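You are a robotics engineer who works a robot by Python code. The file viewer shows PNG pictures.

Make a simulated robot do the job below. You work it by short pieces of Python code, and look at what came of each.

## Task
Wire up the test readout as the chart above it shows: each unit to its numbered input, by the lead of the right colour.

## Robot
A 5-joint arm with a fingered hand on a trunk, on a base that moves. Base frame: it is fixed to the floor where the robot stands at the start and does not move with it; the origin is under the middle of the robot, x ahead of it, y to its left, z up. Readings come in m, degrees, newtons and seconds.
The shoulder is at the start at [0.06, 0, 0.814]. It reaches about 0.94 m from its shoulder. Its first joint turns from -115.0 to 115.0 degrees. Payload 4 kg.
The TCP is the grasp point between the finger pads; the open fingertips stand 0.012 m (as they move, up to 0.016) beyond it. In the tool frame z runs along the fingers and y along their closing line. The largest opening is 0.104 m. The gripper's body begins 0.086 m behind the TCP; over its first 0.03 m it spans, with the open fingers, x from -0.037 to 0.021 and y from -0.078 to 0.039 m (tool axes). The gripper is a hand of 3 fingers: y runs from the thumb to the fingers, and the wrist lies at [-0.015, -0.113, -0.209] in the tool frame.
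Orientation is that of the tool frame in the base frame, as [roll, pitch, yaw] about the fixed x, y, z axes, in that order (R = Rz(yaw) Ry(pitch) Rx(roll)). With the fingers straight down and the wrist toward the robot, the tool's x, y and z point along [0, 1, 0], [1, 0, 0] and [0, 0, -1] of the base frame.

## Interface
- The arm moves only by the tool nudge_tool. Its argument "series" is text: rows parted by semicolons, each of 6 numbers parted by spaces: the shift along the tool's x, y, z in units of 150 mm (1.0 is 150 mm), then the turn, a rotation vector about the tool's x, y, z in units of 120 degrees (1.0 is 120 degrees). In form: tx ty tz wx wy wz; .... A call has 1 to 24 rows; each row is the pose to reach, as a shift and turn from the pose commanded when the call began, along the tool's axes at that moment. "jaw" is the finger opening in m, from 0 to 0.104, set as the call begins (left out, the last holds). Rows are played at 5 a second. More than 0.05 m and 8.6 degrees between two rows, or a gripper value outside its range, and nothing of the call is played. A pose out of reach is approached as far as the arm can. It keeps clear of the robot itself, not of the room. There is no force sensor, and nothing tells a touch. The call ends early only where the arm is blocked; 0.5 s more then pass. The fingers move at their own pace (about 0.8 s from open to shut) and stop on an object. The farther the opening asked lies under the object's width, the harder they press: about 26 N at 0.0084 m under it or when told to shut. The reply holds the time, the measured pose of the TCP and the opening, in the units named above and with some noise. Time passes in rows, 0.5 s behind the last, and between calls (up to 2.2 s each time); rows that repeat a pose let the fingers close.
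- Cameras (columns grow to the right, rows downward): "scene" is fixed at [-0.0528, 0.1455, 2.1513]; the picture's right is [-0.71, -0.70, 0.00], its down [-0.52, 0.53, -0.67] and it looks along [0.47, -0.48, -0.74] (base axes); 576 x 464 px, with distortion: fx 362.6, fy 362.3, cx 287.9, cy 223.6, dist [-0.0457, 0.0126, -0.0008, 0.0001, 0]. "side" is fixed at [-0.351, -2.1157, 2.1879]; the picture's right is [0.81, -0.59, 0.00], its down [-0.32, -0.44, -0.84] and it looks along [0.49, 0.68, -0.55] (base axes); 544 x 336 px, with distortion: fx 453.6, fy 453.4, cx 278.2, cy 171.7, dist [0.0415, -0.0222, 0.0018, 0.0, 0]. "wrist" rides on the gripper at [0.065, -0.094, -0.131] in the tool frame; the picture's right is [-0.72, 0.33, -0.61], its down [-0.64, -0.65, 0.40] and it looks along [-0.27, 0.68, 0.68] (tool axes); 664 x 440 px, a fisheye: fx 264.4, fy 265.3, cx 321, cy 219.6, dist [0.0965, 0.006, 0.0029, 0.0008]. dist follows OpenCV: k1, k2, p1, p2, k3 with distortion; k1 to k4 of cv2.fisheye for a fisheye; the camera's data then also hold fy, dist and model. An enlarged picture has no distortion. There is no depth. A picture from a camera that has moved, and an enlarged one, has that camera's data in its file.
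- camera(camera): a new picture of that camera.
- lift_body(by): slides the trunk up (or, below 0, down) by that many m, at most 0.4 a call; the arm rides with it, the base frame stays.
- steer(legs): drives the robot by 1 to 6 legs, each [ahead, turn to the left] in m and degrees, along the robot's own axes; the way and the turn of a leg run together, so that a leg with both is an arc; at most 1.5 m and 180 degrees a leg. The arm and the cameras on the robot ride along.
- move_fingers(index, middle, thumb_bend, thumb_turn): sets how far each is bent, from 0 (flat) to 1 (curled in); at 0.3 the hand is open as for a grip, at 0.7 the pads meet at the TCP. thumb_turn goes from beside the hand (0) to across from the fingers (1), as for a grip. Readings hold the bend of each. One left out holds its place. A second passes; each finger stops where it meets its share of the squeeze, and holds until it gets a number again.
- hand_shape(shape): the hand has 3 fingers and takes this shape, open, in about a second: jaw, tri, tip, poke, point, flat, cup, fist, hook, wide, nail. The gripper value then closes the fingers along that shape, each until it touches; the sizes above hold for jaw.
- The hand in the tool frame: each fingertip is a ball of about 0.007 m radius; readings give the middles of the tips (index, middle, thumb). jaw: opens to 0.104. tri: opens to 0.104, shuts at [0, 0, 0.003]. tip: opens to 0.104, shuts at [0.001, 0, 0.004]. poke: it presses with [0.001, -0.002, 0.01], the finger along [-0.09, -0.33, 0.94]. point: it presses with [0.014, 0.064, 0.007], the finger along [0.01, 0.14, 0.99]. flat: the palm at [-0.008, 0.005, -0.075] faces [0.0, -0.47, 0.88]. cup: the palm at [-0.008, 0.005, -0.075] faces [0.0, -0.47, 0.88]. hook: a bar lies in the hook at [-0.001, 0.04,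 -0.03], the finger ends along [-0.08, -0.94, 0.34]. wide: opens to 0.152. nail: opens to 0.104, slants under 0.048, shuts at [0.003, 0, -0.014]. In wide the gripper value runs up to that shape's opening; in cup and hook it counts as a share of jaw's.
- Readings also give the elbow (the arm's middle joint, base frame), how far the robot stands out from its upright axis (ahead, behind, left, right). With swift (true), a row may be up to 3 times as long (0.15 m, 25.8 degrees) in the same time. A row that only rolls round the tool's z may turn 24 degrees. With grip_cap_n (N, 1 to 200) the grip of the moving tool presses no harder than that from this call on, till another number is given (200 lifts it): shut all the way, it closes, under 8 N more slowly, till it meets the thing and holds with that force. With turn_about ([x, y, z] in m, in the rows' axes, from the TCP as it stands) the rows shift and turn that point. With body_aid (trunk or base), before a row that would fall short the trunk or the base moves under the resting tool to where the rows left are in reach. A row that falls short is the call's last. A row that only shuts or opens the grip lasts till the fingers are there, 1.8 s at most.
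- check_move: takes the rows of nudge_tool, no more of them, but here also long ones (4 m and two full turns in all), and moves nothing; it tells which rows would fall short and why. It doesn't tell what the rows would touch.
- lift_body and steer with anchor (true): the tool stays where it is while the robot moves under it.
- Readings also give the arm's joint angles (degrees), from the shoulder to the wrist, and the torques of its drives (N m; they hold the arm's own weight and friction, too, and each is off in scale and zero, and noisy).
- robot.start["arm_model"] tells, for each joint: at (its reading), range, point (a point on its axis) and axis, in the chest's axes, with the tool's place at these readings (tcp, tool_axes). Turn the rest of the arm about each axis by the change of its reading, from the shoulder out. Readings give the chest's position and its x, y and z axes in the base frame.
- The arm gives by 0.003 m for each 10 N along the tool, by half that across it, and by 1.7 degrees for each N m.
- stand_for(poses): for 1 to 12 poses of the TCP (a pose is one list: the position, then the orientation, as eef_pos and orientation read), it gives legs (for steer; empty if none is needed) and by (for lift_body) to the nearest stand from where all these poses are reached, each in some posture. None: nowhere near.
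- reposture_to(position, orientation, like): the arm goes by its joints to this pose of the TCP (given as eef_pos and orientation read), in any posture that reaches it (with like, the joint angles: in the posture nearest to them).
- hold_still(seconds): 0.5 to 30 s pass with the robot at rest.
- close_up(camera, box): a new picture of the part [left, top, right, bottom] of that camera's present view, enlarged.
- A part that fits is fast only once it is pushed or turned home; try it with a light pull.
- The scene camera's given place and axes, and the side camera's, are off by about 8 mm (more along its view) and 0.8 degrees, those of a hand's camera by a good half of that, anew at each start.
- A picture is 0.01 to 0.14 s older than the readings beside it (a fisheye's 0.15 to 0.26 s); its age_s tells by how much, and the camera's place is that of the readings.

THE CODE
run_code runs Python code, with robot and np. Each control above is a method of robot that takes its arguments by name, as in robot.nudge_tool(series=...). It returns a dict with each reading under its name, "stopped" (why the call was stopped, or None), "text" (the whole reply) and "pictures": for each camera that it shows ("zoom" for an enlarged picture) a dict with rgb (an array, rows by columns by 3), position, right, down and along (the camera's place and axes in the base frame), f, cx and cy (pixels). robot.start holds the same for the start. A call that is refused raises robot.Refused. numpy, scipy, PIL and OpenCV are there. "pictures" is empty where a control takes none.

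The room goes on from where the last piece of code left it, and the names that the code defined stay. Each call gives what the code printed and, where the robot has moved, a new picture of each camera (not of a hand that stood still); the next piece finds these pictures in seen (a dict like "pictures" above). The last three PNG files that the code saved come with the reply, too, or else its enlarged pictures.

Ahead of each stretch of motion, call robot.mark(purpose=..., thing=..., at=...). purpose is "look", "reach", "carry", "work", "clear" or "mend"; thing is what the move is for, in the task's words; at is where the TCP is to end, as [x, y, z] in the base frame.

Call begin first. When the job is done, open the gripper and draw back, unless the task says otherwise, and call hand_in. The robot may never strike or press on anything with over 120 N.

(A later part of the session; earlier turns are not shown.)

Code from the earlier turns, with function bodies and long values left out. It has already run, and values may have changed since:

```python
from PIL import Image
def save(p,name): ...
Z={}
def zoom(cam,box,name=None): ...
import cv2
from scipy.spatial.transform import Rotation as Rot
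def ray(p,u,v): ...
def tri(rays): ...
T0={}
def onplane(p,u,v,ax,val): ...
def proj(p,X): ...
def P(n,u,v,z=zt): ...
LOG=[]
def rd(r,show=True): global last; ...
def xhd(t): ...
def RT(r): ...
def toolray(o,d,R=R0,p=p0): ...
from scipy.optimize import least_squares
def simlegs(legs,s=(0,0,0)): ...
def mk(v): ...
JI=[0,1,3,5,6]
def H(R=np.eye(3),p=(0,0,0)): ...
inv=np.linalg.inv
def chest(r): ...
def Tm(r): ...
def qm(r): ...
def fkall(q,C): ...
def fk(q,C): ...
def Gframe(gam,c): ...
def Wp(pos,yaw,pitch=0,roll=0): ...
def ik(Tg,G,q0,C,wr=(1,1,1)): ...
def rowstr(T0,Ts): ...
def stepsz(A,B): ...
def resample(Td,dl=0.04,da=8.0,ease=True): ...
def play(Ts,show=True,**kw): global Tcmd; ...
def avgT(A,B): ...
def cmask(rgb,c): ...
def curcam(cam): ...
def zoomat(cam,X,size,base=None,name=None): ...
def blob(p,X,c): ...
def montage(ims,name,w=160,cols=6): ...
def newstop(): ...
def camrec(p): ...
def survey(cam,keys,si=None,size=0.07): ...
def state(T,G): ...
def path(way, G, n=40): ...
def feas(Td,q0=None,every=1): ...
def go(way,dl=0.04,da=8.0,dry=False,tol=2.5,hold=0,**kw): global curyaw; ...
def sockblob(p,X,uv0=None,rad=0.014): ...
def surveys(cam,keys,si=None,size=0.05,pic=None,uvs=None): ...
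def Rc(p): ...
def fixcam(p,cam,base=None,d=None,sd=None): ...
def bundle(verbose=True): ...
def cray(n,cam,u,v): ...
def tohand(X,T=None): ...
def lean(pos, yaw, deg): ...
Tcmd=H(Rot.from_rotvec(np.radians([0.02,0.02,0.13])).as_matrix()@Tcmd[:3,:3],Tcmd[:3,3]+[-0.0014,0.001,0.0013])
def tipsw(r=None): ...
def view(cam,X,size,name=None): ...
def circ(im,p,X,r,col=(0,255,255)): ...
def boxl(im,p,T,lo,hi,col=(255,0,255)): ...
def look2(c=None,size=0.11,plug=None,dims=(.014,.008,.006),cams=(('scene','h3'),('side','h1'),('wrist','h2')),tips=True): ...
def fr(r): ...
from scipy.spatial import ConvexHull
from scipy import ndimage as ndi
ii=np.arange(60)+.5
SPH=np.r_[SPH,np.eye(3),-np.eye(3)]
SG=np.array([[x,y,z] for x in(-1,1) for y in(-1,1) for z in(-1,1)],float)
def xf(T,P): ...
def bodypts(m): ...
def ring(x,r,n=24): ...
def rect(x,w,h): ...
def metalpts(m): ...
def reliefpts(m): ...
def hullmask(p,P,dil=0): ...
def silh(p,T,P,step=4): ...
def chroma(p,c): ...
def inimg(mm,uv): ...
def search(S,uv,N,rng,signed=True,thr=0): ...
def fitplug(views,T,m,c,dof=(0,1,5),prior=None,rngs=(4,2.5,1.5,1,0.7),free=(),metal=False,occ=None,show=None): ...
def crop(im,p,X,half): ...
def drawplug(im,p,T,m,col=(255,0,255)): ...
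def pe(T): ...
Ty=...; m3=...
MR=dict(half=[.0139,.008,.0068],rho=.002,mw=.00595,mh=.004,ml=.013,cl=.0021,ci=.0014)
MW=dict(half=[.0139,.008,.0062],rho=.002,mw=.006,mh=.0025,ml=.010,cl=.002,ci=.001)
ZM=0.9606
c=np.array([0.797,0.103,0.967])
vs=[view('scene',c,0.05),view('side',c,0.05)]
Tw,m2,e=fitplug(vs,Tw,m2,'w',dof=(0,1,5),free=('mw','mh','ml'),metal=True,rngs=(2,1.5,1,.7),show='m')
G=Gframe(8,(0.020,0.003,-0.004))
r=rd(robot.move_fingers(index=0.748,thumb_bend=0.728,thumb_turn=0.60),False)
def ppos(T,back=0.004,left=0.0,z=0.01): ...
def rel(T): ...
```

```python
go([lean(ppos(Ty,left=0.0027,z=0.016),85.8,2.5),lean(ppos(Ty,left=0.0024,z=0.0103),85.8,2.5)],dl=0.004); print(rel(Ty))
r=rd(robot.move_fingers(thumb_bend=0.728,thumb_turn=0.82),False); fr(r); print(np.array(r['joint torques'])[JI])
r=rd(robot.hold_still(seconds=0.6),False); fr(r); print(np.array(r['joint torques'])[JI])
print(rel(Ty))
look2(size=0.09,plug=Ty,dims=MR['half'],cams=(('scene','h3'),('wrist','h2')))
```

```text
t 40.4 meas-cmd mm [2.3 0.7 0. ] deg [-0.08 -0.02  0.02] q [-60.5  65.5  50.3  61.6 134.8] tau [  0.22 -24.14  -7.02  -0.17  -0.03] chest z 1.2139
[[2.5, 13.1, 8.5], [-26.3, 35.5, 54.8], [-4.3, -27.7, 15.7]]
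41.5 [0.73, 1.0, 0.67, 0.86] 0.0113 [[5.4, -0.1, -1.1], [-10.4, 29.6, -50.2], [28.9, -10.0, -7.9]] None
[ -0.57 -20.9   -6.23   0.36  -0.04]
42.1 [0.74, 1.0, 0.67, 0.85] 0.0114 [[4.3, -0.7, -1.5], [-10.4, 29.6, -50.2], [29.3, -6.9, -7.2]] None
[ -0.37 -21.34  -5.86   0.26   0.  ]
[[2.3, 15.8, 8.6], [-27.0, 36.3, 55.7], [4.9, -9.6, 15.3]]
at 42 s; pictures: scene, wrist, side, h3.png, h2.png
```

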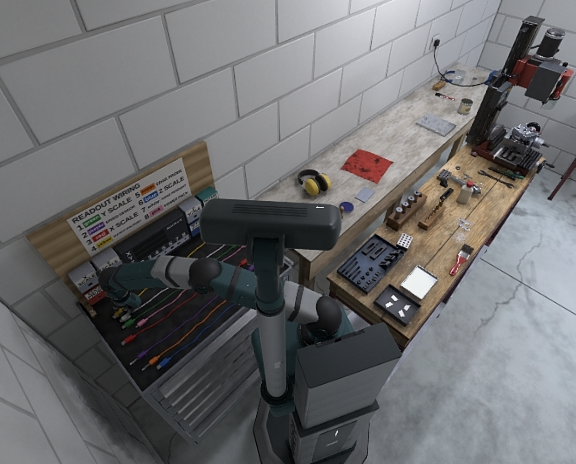

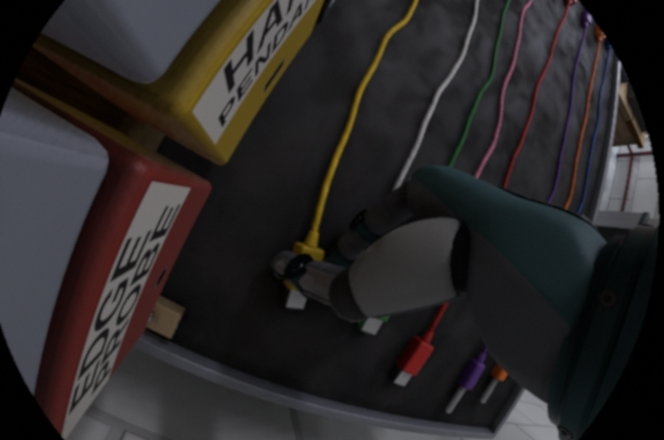

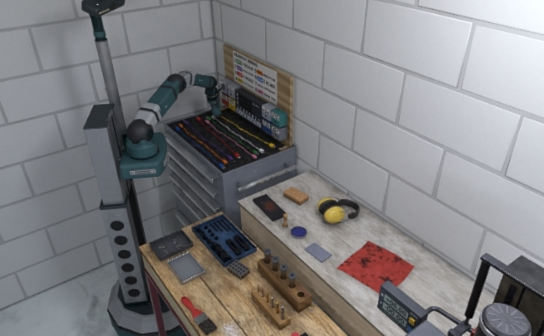

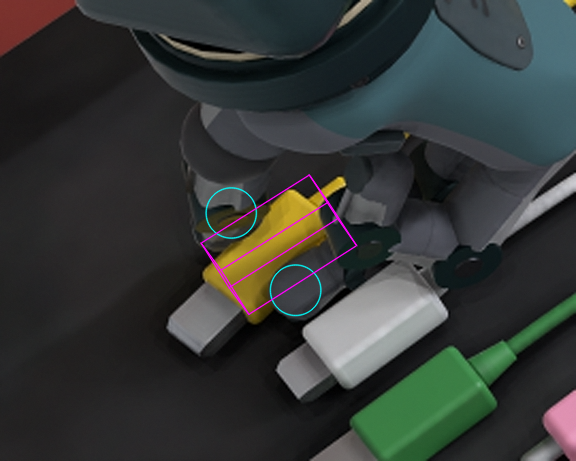

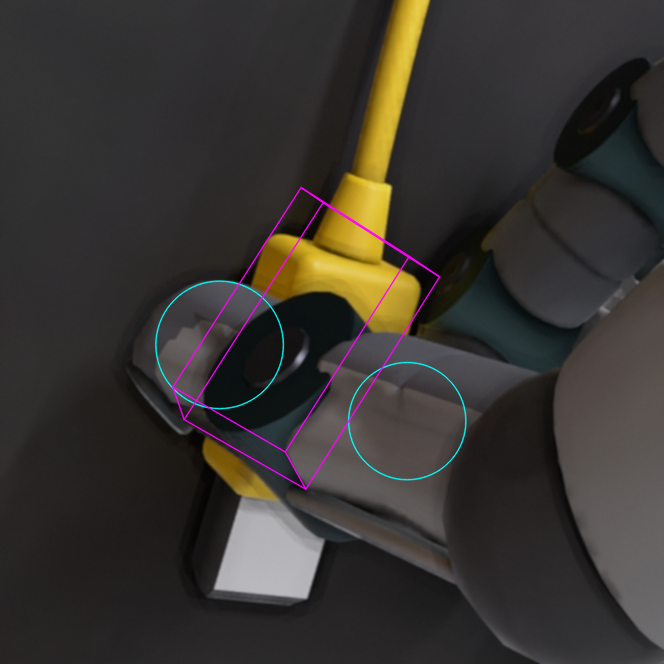

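```python
c=Ty[:3,3]+[0,0.004,0]
vs=[view('wrist',c,0.06),view('scene',c,0.05)]
T2=Wp(Ty[:3,3]+[-0.001,0.004,0.001],100,0,-15)
T2,_,e=fitplug(vs,T2,MR,'y',dof=range(6),prior=(5,5,5,20,20,20),metal=True,rngs=(3,2.5,2,1.5,1,1,.7,.5),show='m'); print(pe(T2),e)
print('in G',pe(inv(Tm(last)@G)@T2),rel(T2))
```

```text
[  0.8289   0.1162   0.9705 102.6      0.6    -33.5   ] 0.08828858535261241
in G [  0.0065   0.0016  -0.0017  16.7      1.5    -31.    ] [[3.3, 11.6, 8.6], [-19.4, 9.1, 55.7], [-1.7, -13.0, 15.3]]
at 42 s; pictures: m.png
```

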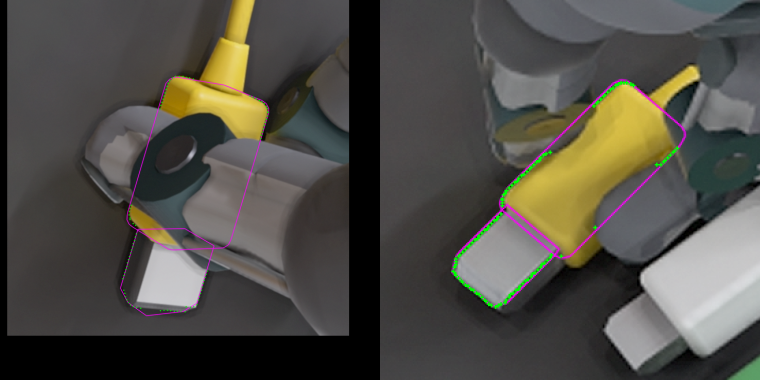

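```python
r=rd(robot.move_fingers(thumb_bend=0.738,thumb_turn=0.64),False); fr(r)
r=rd(robot.hold_still(seconds=1.0),False); fr(r)
vs=[view('wrist',c,0.06),view('scene',c,0.05)]
T2=Wp([0.8315,0.1162,0.9674],98,0,0)
T2,_,e=fitplug(vs,T2,MR,'y',dof=range(6),prior=(5,5,1,20,5,5),metal=True,rngs=(3,2.5,2,1.5,1,1,.7,.5),show='m'); print(pe(T2),e)
print('in G',pe(inv(Tm(last)@G)@T2),rel(T2))
```

```text
43.0 [0.74, 1.0, 0.71, 0.77] 0.0154 [[5.8, -1.5, -3.9], [-9.7, 28.8, -50.0], [36.0, -1.3, -4.2]] None
44.0 [0.74, 1.0, 0.79, 0.72] 0.0243 [[4.7, -0.1, -2.5], [-10.4, 29.7, -49.5], [44.0, 8.0, -3.2]] None
[ 0.8301  0.1133  0.9673 88.6    -0.1     1.3   ] 0.0327216717908945
in G [ 0.0048 -0.0002 -0.0033  2.8     1.2     3.3   ] [[1.2, 15.0, 8.0], [-26.3, 38.1, 53.7], [-14.3, -22.0, 9.7]]
at 44 s; pictures: scene, wrist, side, m.png
```

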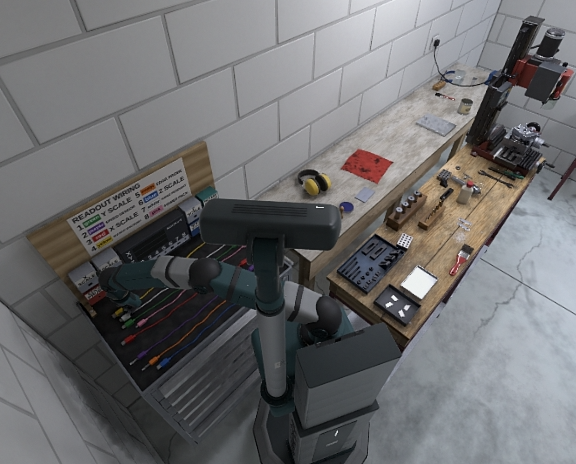

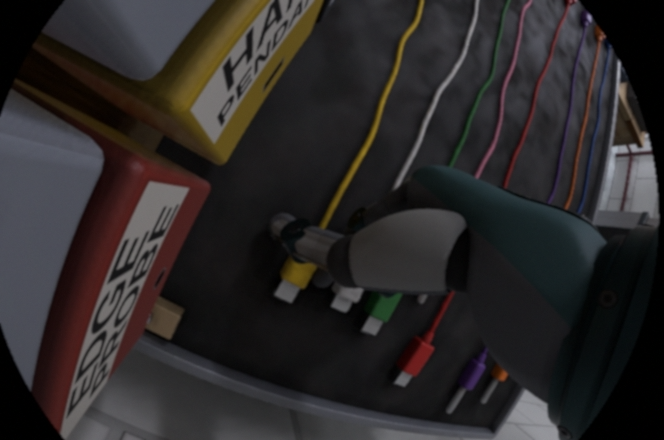

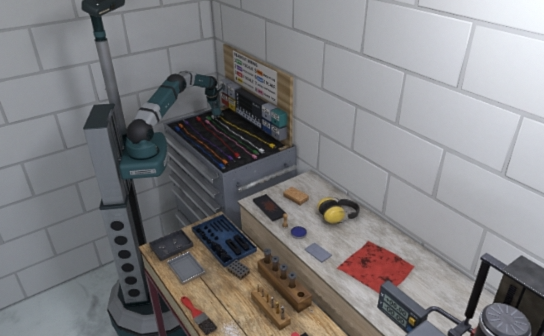

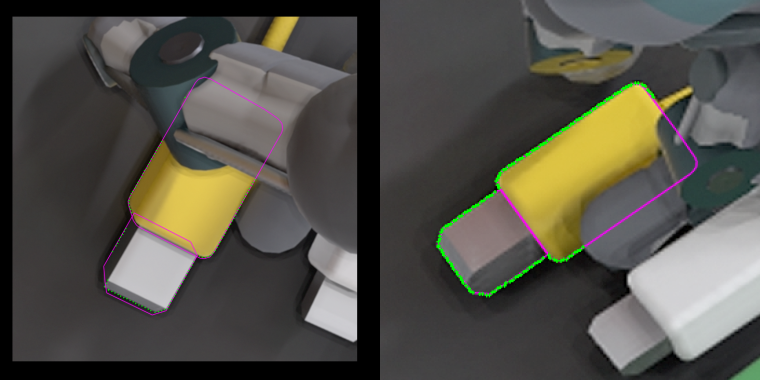

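```python
Ty=T2.copy()
r=rd(robot.move_fingers(thumb_bend=0.738,thumb_turn=0.675),False); fr(r); print(rel(Ty),np.array(r['joint torques'])[JI])
p=view('wrist',c,0.07,'w1')
r=rd(robot.move_fingers(thumb_turn=0.715),False); fr(r); print(rel(Ty),np.array(r['joint torques'])[JI])
vs=[view('wrist',c,0.07,'w2'),view('scene',c,0.05)]
T2,_,e=fitplug(vs,Ty,MR,'y',dof=range(6),prior=(5,5,3,20,10,10),metal=True,rngs=(3,2.5,2,1.5,1,1,.7,.5),show='m'); print(pe(T2),e)
print('in G',pe(inv(Tm(last)@G)@T2),rel(T2))
```

```text
45.0 [0.74, 1.0, 0.79, 0.75] 0.0188 [[4.7, -0.1, -2.5], [-8.6, 28.1, -49.4], [38.7, -1.6, -5.0]] None
[[1.3, 14.9, 8.0], [-25.1, 35.9, 53.6], [-3.7, -18.6, 11.6]] [ -0.43 -23.63  -7.17  -0.08   0.05]
46.3 [0.74, 1.0, 0.71, 0.78] 0.0155 [[4.7, -0.1, -2.5], [-8.6, 28.1, -49.4], [36.2, -3.6, -6.1]] None
[[1.3, 14.8, 8.1], [-25.1, 35.8, 53.7], [-1.3, -16.6, 12.9]] [ -0.43 -23.33  -6.8   -0.06   0.01]
[ 0.8303  0.1141  0.967  93.2    -0.5     0.1   ] 0.0648832769865062
in G [ 0.0055 -0.0001 -0.0038  7.4     0.8     2.3   ] [[1.6, 14.8, 8.1], [-22.7, 36.9, 53.7], [-3.4, -16.4, 12.9]]
at 46 s; pictures: scene, wrist, side, w1.png, w2.png, m.png
```

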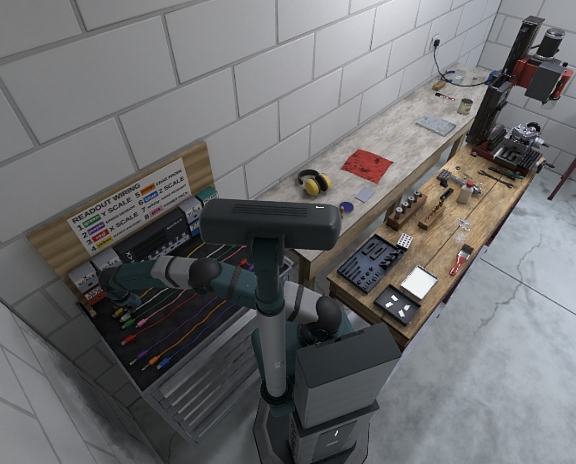

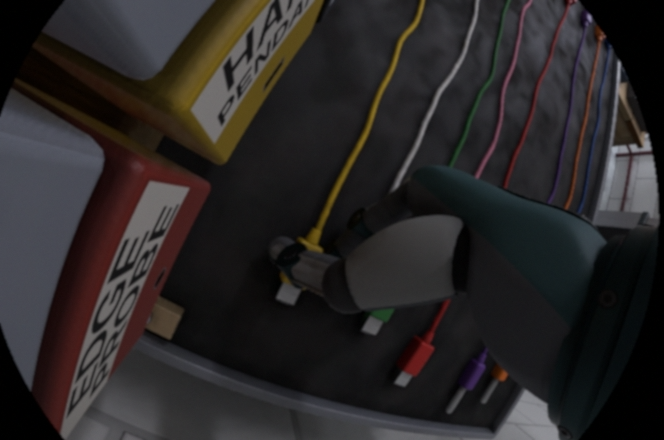

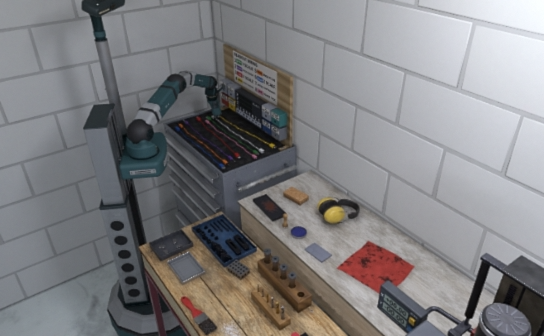

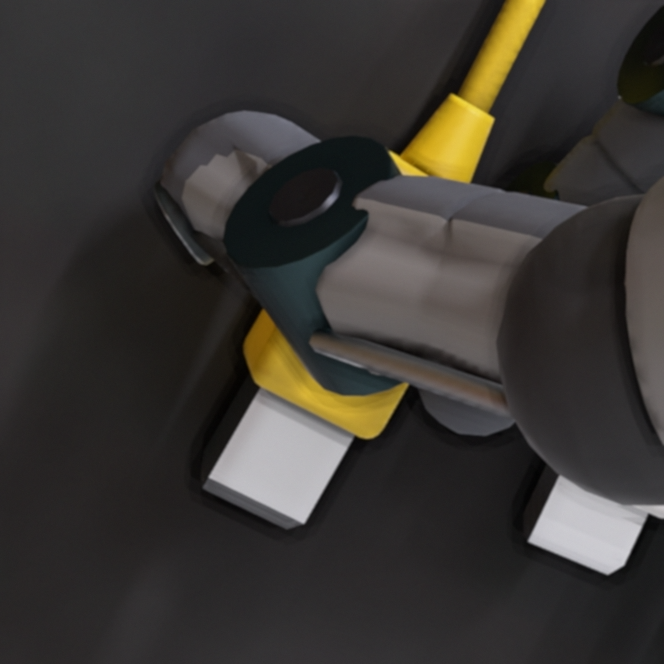

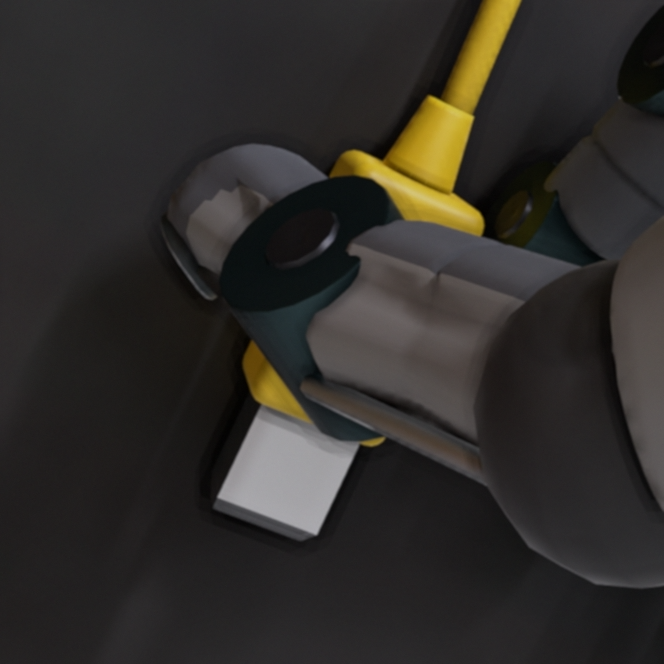

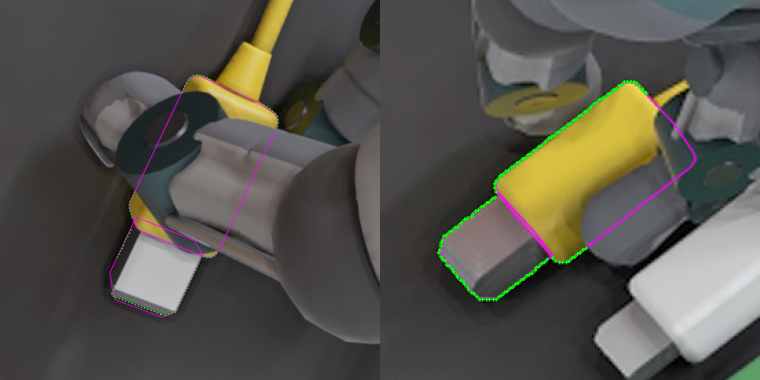

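```python
robot.mark(purpose='carry',thing='yellow lead, left plug to ROTARY ENCODER',at=[0.87,-0.37,1.11])
P0=inv(Tm(last)@G)@T2
p_,e_=state(Tcmd,G)
go([lean(p_+[0,0,0.015],85.8,2.5)],dl=0.005); fr(last)
Tp=Tm(last)@G@P0; c=Tp[:3,3]
vs=[view('wrist',c,0.07,'w2'),view('scene',c,0.05,'s1')]
T2,_,e=fitplug(vs,Tp,MR,'y',dof=range(6),prior=(5,5,5,20,10,10),metal=True,rngs=(3,2.5,2,1.5,1,1,.7,.5),show='m'); print(pe(T2),e)
print('in G',pe(inv(Tm(last)@G)@T2),rel(T2))
```

```text
t 47.8 meas-cmd mm [ 1.3  0.  -0.2] deg [ 0.02 -0.04  0.03] q [-60.5  64.1  50.6  62.8 134.8] tau [ -0.4  -22.96  -7.34  -0.07   0.01] chest z 1.2139
47.8 [0.74, 1.0, 0.75, 0.79] 0.0139 [[5.2, -1.4, -1.9], [-8.6, 28.1, -49.4], [34.1, -1.4, -4.0]] None
[  0.8333   0.1147   0.9813 102.1     20.9     30.4   ] 0.2021664461773227
in G [ 0.0055 -0.003  -0.0046 17.2    21.8    32.9   ] [[4.6, 15.9, 22.7], [-32.4, 56.7, 68.8], [-7.7, -7.5, 25.7]]
at 48 s; pictures: scene, wrist, side, w2.png, s1.png, m.png
```

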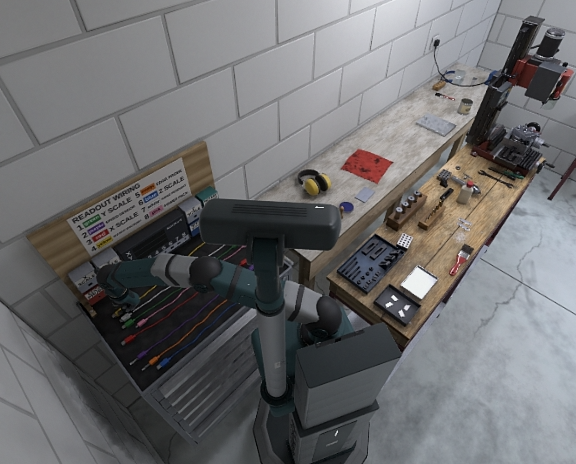

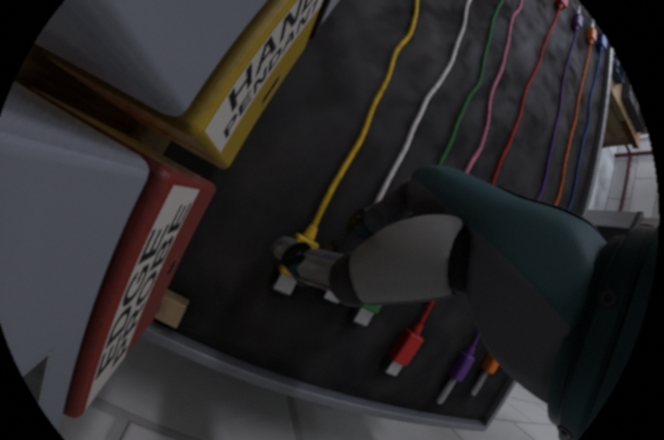

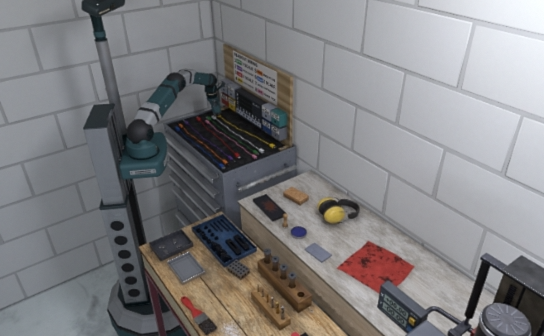

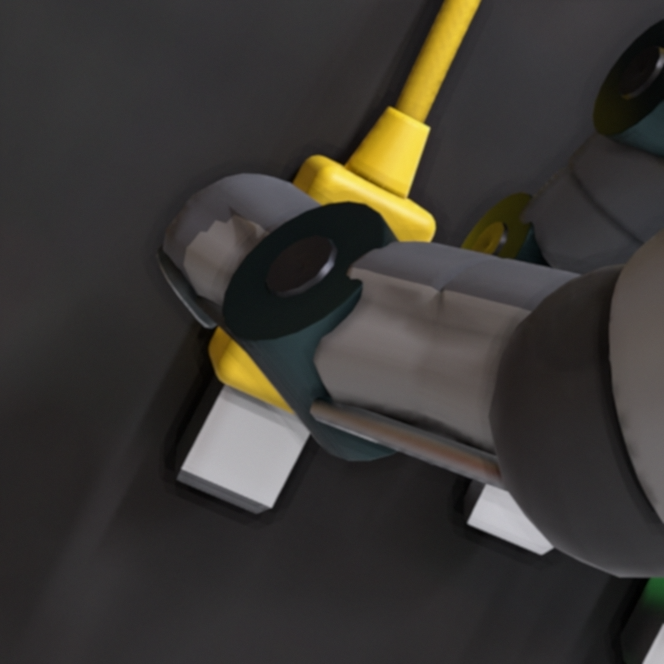

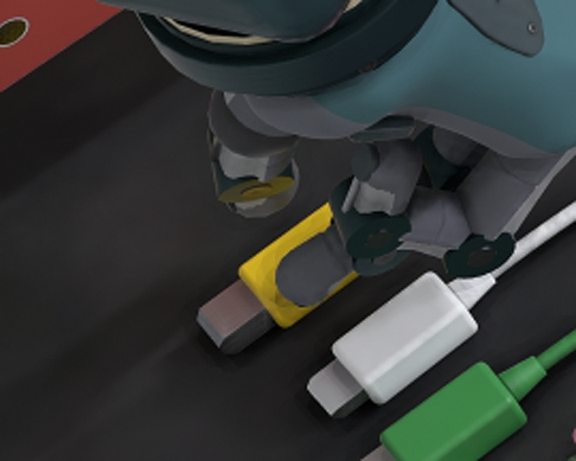

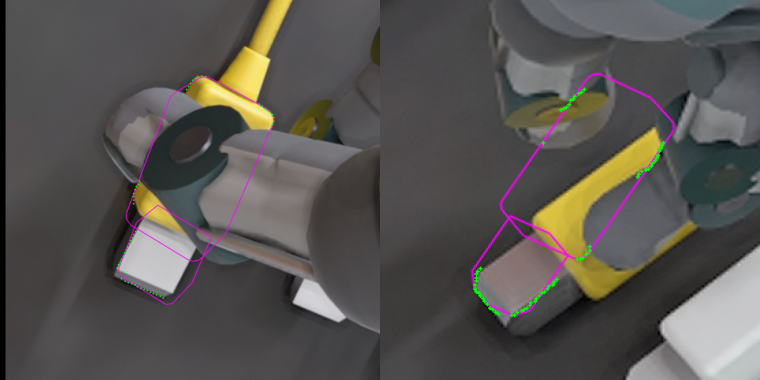

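```python
tw=tipsw()
for cam,n,s_ in(('scene','h3',0.07),('side','h1',0.07)):
    p=view(cam,tw[2]*0.6+tw[0]*0.4,s_,n); im=(255*(p['rgb']/255.)**0.65).astype(np.uint8)
    circ(im,p,tw[0],0.007); circ(im,p,tw[2],0.008)
    im=crop(im,p,tw[2]*0.6+tw[0]*0.4,0.04); Image.fromarray(cv2.resize(im,(560,560),interpolation=cv2.INTER_CUBIC)).save(n+'.png')
vs=[view('wrist',c,0.07),view('scene',c,0.05)]
T2,_,e=fitplug(vs,Wp([0.8303,0.1141,0.9674],90),MR,'y',dof=(0,1,2,5),metal=True,rngs=(3,2.5,2,1.5,1,1,.7,.5),show='m'); print(pe(T2),e,rel(T2))
```

```text
[ 0.8301  0.1135  0.9674 91.5     0.      0.    ] 0.02337304694228019 [[3.7, 13.7, 22.7], [-22.8, 35.8, 68.8], [-3.2, -14.3, 25.7]]
at 48 s; pictures: h3.png, h1.png, m.png
```

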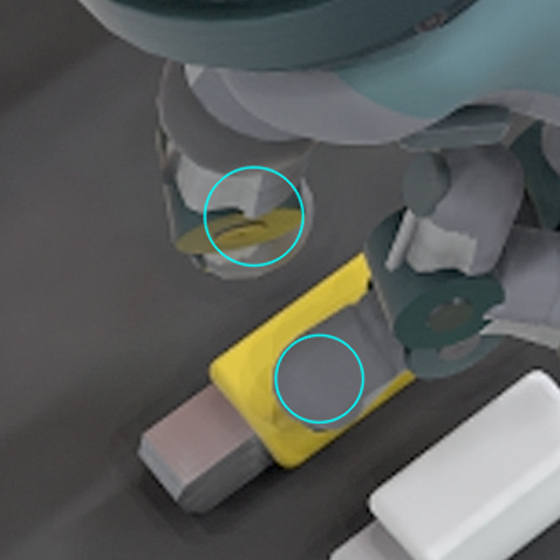

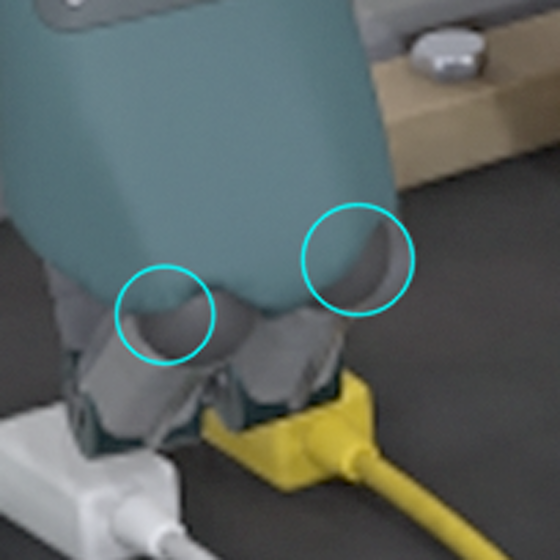

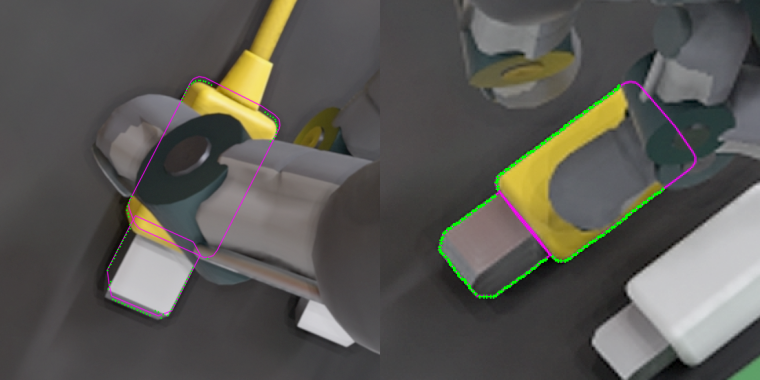

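```python
robot.mark(purpose='mend',thing='yellow lead, left plug: pinch again',at=[0.813,0.111,0.964])
Ty=T2.copy()
r=rd(robot.move_fingers(index=0.757,thumb_bend=0.742,thumb_turn=0.655),False); fr(r)
curyaw=89
go([lean(ppos(Ty,back=0.003,left=0.0025,z=0.017),89,2.0),lean(ppos(Ty,back=0.003,left=0.002,z=0.0088),89,2.0)],dl=0.004); fr(last); print(rel(Ty))
def st(**k):
    r=rd(robot.move_fingers(**k),False); fr(r); print('   ',np.array(r['joint torques'])[JI])
def held(Tp,m,c,show='m',cams=('wrist','scene'),prior=(5,5,3,15,10,15),rngs=(3,2.5,2,1.5,1,1,.7,.5),occ=None):
    vs=[view(cm,Tp[:3,3],0.065 if cm=='wrist' else 0.05) for cm in cams]; vs=[v for v in vs if v is not None]
    T,_,e=fitplug(vs,Tp,m,c,dof=range(6),prior=prior,metal=True,rngs=rngs,show=show,occ=occ)
    print('plug',pe(T),'err %.2f'%e,'in G',pe(inv(Tm(last)@G)@T)); return T
st(thumb_bend=0.745,thumb_turn=0.715); T2=held(Ty,MR,'y','m1'); print(rel(T2))
st(thumb_bend=0.748,thumb_turn=0.75); T2=held(T2,MR,'y','m2'); print(rel(T2))
```

```text
48.6 [0.75, 1.0, 0.77, 0.75] 0.0203 [[5.3, -1.4, -4.8], [-8.6, 28.1, -49.4], [39.4, 1.4, -5.3]] None
t 50.2 meas-cmd mm [ 0.3 -0.3  0.5] deg [-0.03 -0.   -0.08] q [-60.4  66.   49.6  62.4 131.7] tau [ -0.49 -23.55  -7.06  -0.13   0.06] chest z 1.2139
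50.2 [0.75, 1.0, 0.79, 0.76] 0.0204 [[5.3, -1.4, -4.8], [-9.6, 28.3, -49.2], [39.9, 1.6, -5.1]] None
[[3.7, 15.4, 9.9], [-23.5, 36.8, 53.2], [-5.6, -18.1, 11.0]]
51.5 [0.75, 1.0, 0.75, 0.8] 0.0155 [[5.3, -1.4, -4.8], [-11.5, 29.1, -50.6], [34.6, -2.0, -5.0]] None
    [ -0.39 -23.24  -6.46  -0.06   0.04]
plug [ 0.8288  0.1132  0.9655 93.2    -3.3    -2.1   ] err 0.08 in G [ 0.0027 -0.0001 -0.0046  4.2    -2.3    -0.4   ]
[[4.9, 13.7, 10.0], [-19.4, 36.3, 54.6], [-0.7, -15.1, 11.0]]
52.7 [0.75, 1.0, 0.75, 0.77] 0.0185 [[4.7, -1.6, -5.7], [-10.7, 28.7, -49.5], [39.4, -5.3, -7.1]] None
    [ -0.52 -23.2   -7.31  -0.03   0.06]
plug [ 0.8299  0.1128  0.9671 93.4    -0.1     0.4   ] err 0.05 in G [ 0.0028  0.0002 -0.0018  4.5     0.8     2.1   ]
[[5.0, 14.1, 9.7], [-21.9, 37.3, 52.4], [1.0, -20.5, 12.1]]
at 53 s; pictures: scene, wrist, side, m1.png, m2.png
```

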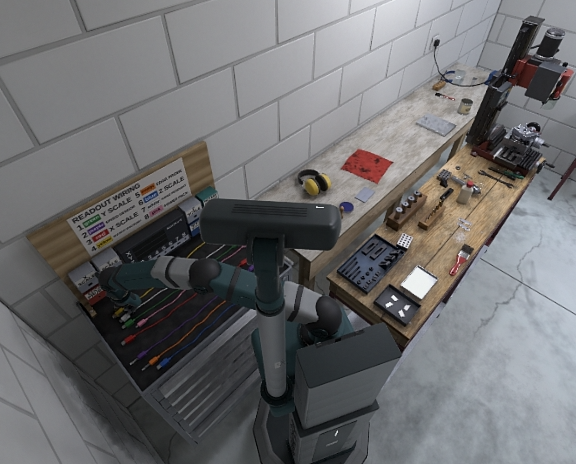

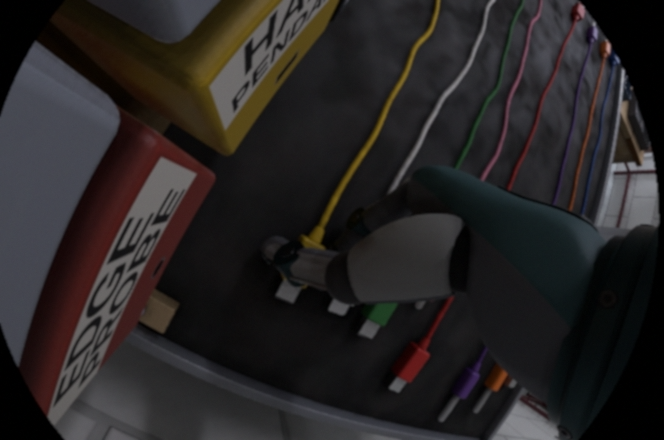

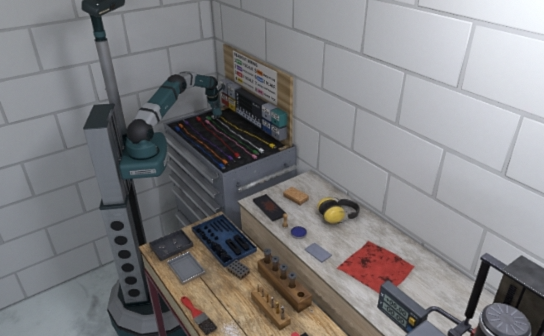

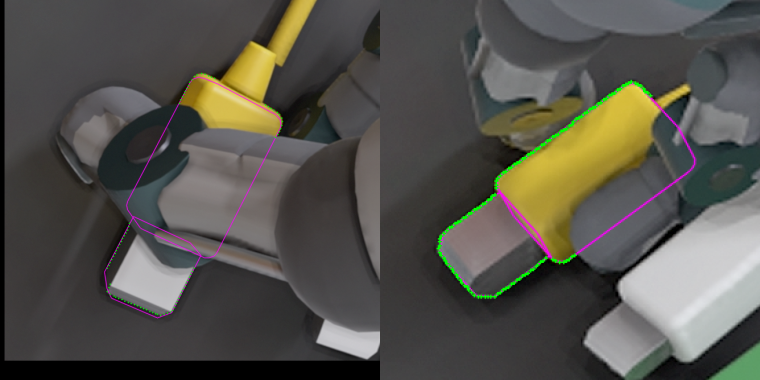

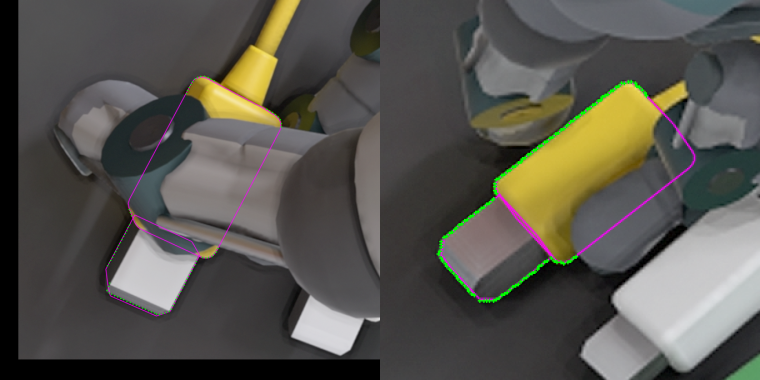

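```python
for l in LOG[-4:]: print(l['time_s'],l['eef_pos'],l['orientation'])
Ty=Wp([0.8299,0.1128,0.9674],93)
st(thumb_bend=0.748,thumb_turn=0.65)
go([lean(ppos(Ty,back=0.003,left=0.0012,z=0.0076),91,1.5)],dl=0.004); fr(last); print(rel(Ty))
st(thumb_bend=0.75,thumb_turn=0.725); 
r=rd(robot.hold_still(seconds=0.5),False); fr(r); print('   ',np.array(r['joint torques'])[JI])
T2=held(Ty,MR,'y','m1'); print(rel(T2))
p_,e_=state(Tcmd,G)
go([lean(p_+[0,0,0.006],91,1.5)],dl=0.003); fr(last)
T3=held(H(p=[0,0,0.003])@T2,MR,'y','m2',rngs=(4,3,2.5,2,1.5,1,1,.7,.5)); print(rel(T3))
```

```text
48.6 [0.8109, 0.1165, 0.981] [-141.2, -1.8, -12.2]
50.2 [0.8093, 0.1163, 0.9655] [-141.7, -1.5, -9.1]
51.5 [0.8094, 0.1166, 0.9656] [-141.7, -1.5, -9.1]
52.7 [0.8108, 0.1162, 0.9644] [-141.7, -1.5, -9.1]
53.9 [0.75, 1.0, 0.8, 0.77] 0.0197 [[4.7, -1.6, -5.7], [-10.7, 28.7, -49.5], [40.1, 1.9, -5.2]] None
    [ -0.18 -23.38  -7.19  -0.11   0.03]
t 54.6 meas-cmd mm [-0.3 -0.7 -0. ] deg [-0.05  0.06  0.01] q [-60.1  67.   47.8  63.8 129.4] tau [  0.04 -22.89  -7.43  -0.04   0.02] chest z 1.2139
54.6 [0.75, 1.0, 0.81, 0.76] 0.0202 [[4.7, -1.6, -5.7], [-10.7, 28.7, -49.5], [40.9, 1.6, -5.6]] None
[[3.5, 15.8, 9.0], [-24.2, 37.2, 52.0], [-5.9, -19.3, 9.5]]
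55.8 [0.75, 1.0, 0.73, 0.79] 0.0148 [[5.5, 0.3, -5.7], [-9.7, 28.6, -49.8], [35.3, -0.1, -5.1]] None
    [ -0.28 -23.06  -6.4    0.02   0.  ]
56.3 [0.75, 1.0, 0.81, 0.81] 0.0172 [[4.6, -1.7, -6.2], [-10.2, 29.0, -49.0], [37.4, 6.0, -3.8]] None
    [  0.03 -21.49  -6.3    0.21   0.05]
plug [ 0.8295  0.1102  0.9673 90.9    -1.6     0.5   ] err 0.09 in G [ 0.0013  0.0018  0.0003 -0.1    -0.8     1.8   ]
[[5.5, 12.9, 8.4], [-22.4, 33.1, 50.4], [-6.7, -18.6, 6.6]]
t 57.2 meas-cmd mm [-0.3 -0.3 -0.7] deg [ 0.04 -0.05  0.01] q [-60.1  66.4  47.9  64.2 129.4] tau [ -0.35 -23.58  -7.36  -0.04   0.04] chest z 1.2139
57.2 [0.74, 1.0, 0.7, 0.79] 0.0179 [[6.7, 3.2, -1.8], [-10.2, 29.0, -49.0], [37.5, -0.8, -8.7]] None
plug [ 0.8313  0.1073  0.9681 95.4     0.     -8.9   ] err 0.09 in G [-0.0023 -0.0025 -0.0054  4.4     0.7    -7.5   ]
[[5.0, 14.8, 10.4], [-17.2, 30.5, 56.8], [2.3, -16.7, 18.0]]
at 57 s; pictures: scene, wrist, side, m1.png, m2.png
```

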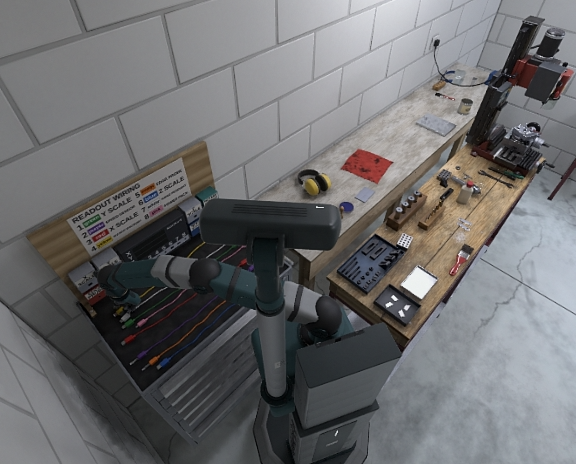

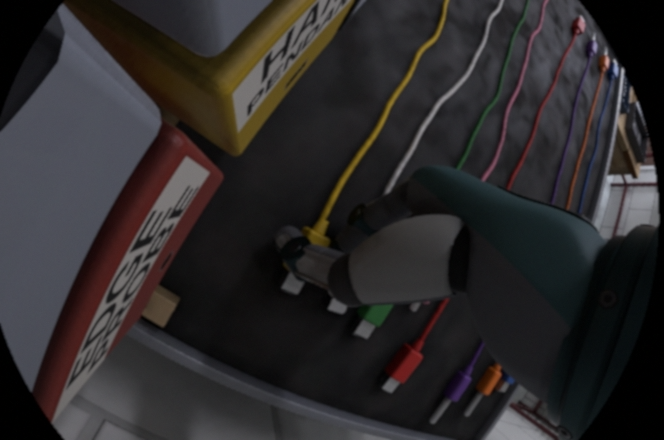

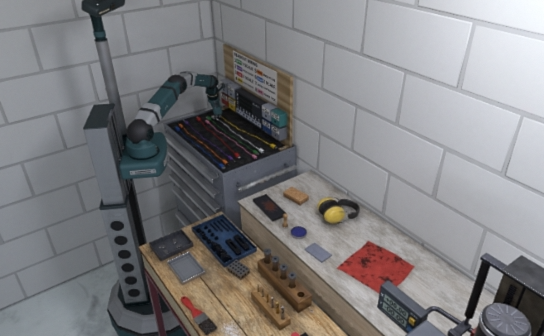

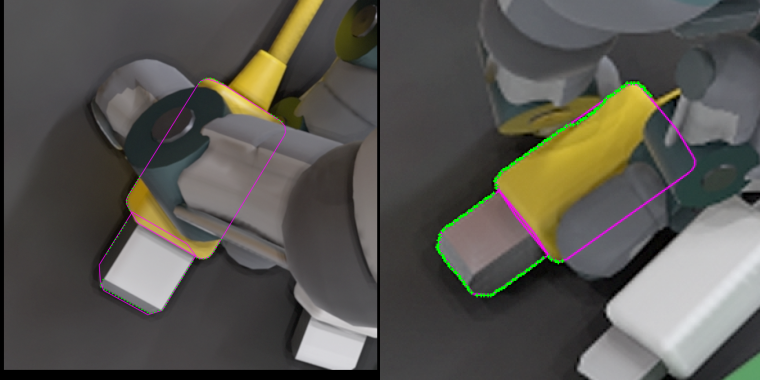

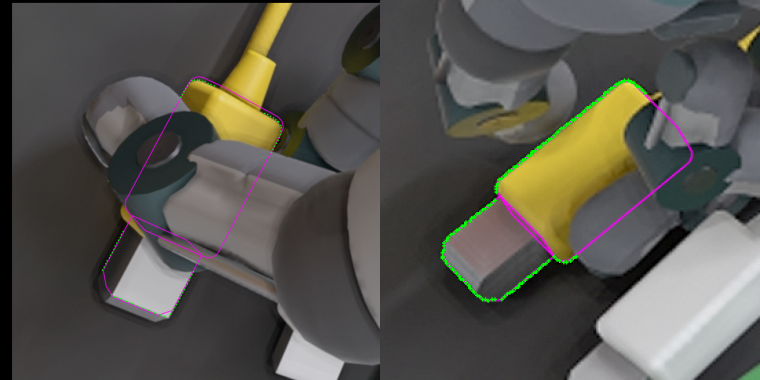

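```python
st(index=0.757,thumb_bend=0.748,thumb_turn=0.63)
r=rd(robot.hold_still(seconds=0.8),False); fr(r)
def flat(Tp,m,c,show='m',cams=('wrist','scene'),rngs=(4,3,2.5,2,1.5,1,.7,.5),metal=True):
    vs=[view(cm,Tp[:3,3],0.07 if cm=='wrist' else 0.05) for cm in cams]; vs=[v for v in vs if v is not None]
    T,_,e=fitplug(vs,Tp,m,c,dof=(0,1,5),metal=metal,rngs=rngs,show=show); print('plug',pe(T),'err %.2f'%e); return T
Ty=flat(Wp([0.8313,0.1073,0.9674],93),MR,'y'); print(rel(Ty))
```

```text
58.2 [0.75, 1.0, 0.8, 0.78] 0.0178 [[6.3, 0.3, -4.9], [-10.2, 29.0, -49.0], [39.5, 2.1, -5.1]] None
    [ -0.51 -23.61  -7.15  -0.12   0.04]
59.0 [0.75, 1.0, 0.8, 0.77] 0.0188 [[6.3, 0.3, -4.9], [-10.2, 29.0, -49.0], [38.5, 1.3, -5.2]] None
plug [ 0.8308  0.1075  0.9674 93.8     0.      0.    ] err 0.08
[[7.3, 15.1, 13.5], [-18.4, 37.8, 56.8], [0.3, -16.3, 14.5]]
at 59 s; pictures: scene, wrist, side, m.png
```

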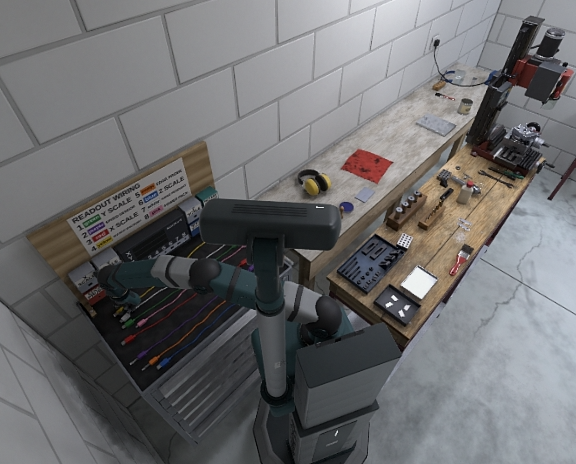

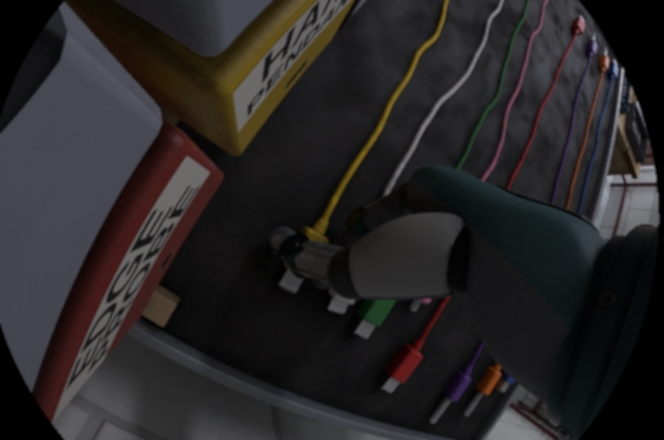

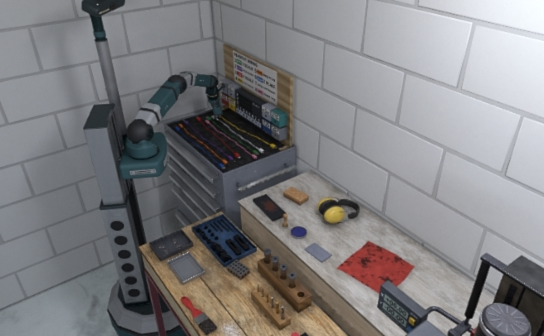

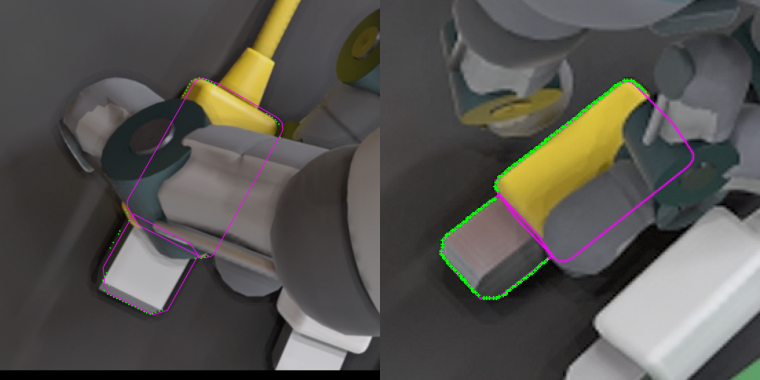

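```python
curyaw=92
go([lean(ppos(Ty,back=0.003,left=0.0005,z=0.0085),92,1.5)],dl=0.003); fr(last); print(rel(Ty))
st(thumb_turn=0.77)
for i in range(2): r=rd(robot.hold_still(seconds=0.5),False); fr(r); print('   ',np.array(r['joint torques'])[JI])
T2=held(Ty,MR,'y','m1'); print(rel(T2))
```

```text
t 60.1 meas-cmd mm [-0.3 -0.8 -0.5] deg [ 0.08  0.07 -0.09] q [-59.6  66.3  48.9  63.3 127.9] tau [ -0.28 -24.04  -6.8   -0.14   0.02] chest z 1.2139
60.1 [0.75, 1.0, 0.8, 0.77] 0.0188 [[6.5, 0.1, -5.3], [-10.2, 29.0, -49.0], [38.5, 1.3, -5.2]] None
[[1.4, 13.7, 9.0], [-24.8, 36.1, 51.9], [-5.3, -17.6, 9.5]]
61.3 [0.75, 1.0, 0.73, 0.8] 0.0161 [[5.0, -1.5, -4.5], [-10.2, 29.0, -49.0], [35.3, 0.8, -5.8]] None
    [ -0.26 -23.62  -7.24  -0.01   0.01]
61.8 [0.75, 1.0, 0.74, 0.8] 0.0163 [[5.0, -1.5, -4.5], [-10.2, 29.0, -49.0], [36.0, 1.3, -5.8]] None
    [ -0.25 -23.42  -6.84  -0.01   0.06]
62.3 [0.75, 1.0, 0.75, 0.8] 0.0163 [[5.0, -1.5, -4.5], [-10.2, 29.0, -49.0], [36.0, 1.3, -5.8]] None
    [ -0.21 -23.13  -6.98  -0.03   0.04]
plug [ 0.8309  0.1076  0.9678 91.2    -0.8    -3.2   ] err 0.03 in G [ 0.0038 -0.001  -0.0009 -0.7     0.1    -2.    ]
[[2.5, 15.2, 8.3], [-25.9, 32.6, 52.0], [-4.2, -15.2, 10.1]]
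at 62 s; pictures: scene, wrist, side, m1.png
```

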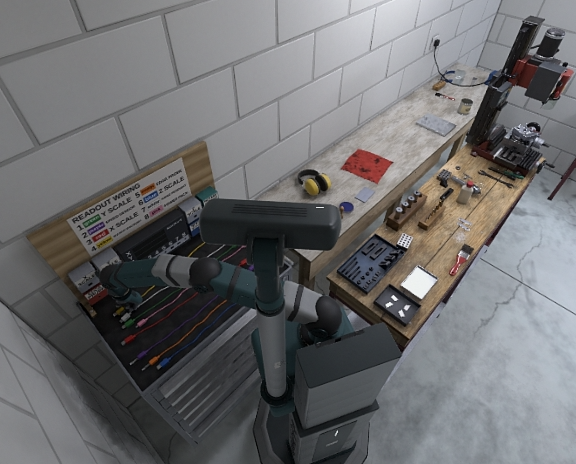

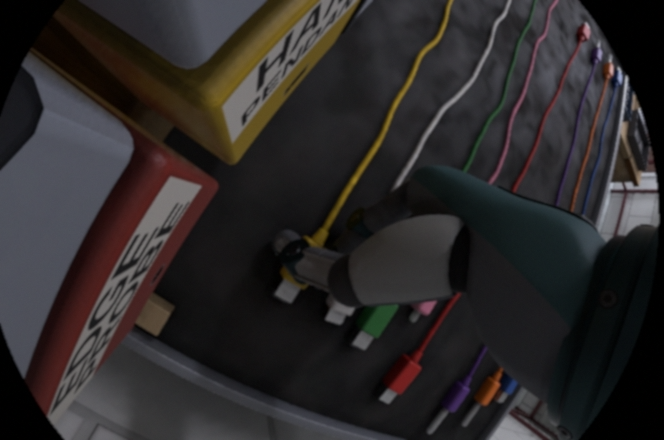

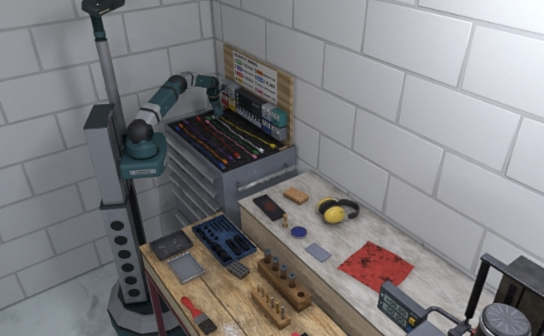

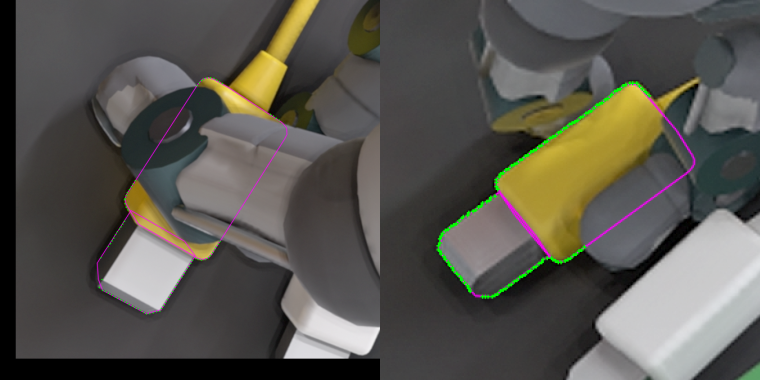

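```python
robot.mark(purpose='carry',thing='yellow lead, left plug to ROTARY ENCODER',at=[0.87,-0.37,1.11])
P0=inv(Tm(last)@G)@T2
p_,e_=state(Tcmd,G)
go([lean(p_+[0,0,0.012],92,1.5),(p_[0]-0.012,p_[1]-0.004,p_[2]+0.03,92)],dl=0.006); fr(last)
T3=held(Tm(last)@G@P0,MR,'y','m2',rngs=(4,3,2.5,2,1.5,1,1,.7,.5)); print(rel(T3))
```

```text
t 64.2 meas-cmd mm [-0.  -0.2 -0.9] deg [ 0.08 -0.21 -0.2 ] q [-59.9  61.9  52.4  65.6 128.2] tau [ -0.79 -23.57  -6.99  -0.16   0.06] chest z 1.2139
64.2 [0.75, 1.0, 0.75, 0.8] 0.0165 [[5.0, -1.5, -4.5], [-10.2, 29.0, -49.0], [36.0, 1.3, -5.8]] None
plug [ 0.8195  0.1032  0.9966 91.8    -1.3    -1.    ] err 0.04 in G [ 0.003  -0.0011 -0.0017  0.     -1.2    -0.8   ]
[[3.6, 15.3, 38.1], [-23.6, 34.0, 82.5], [-3.5, -15.0, 39.5]]
at 64 s; pictures: scene, wrist, side, m2.png
```

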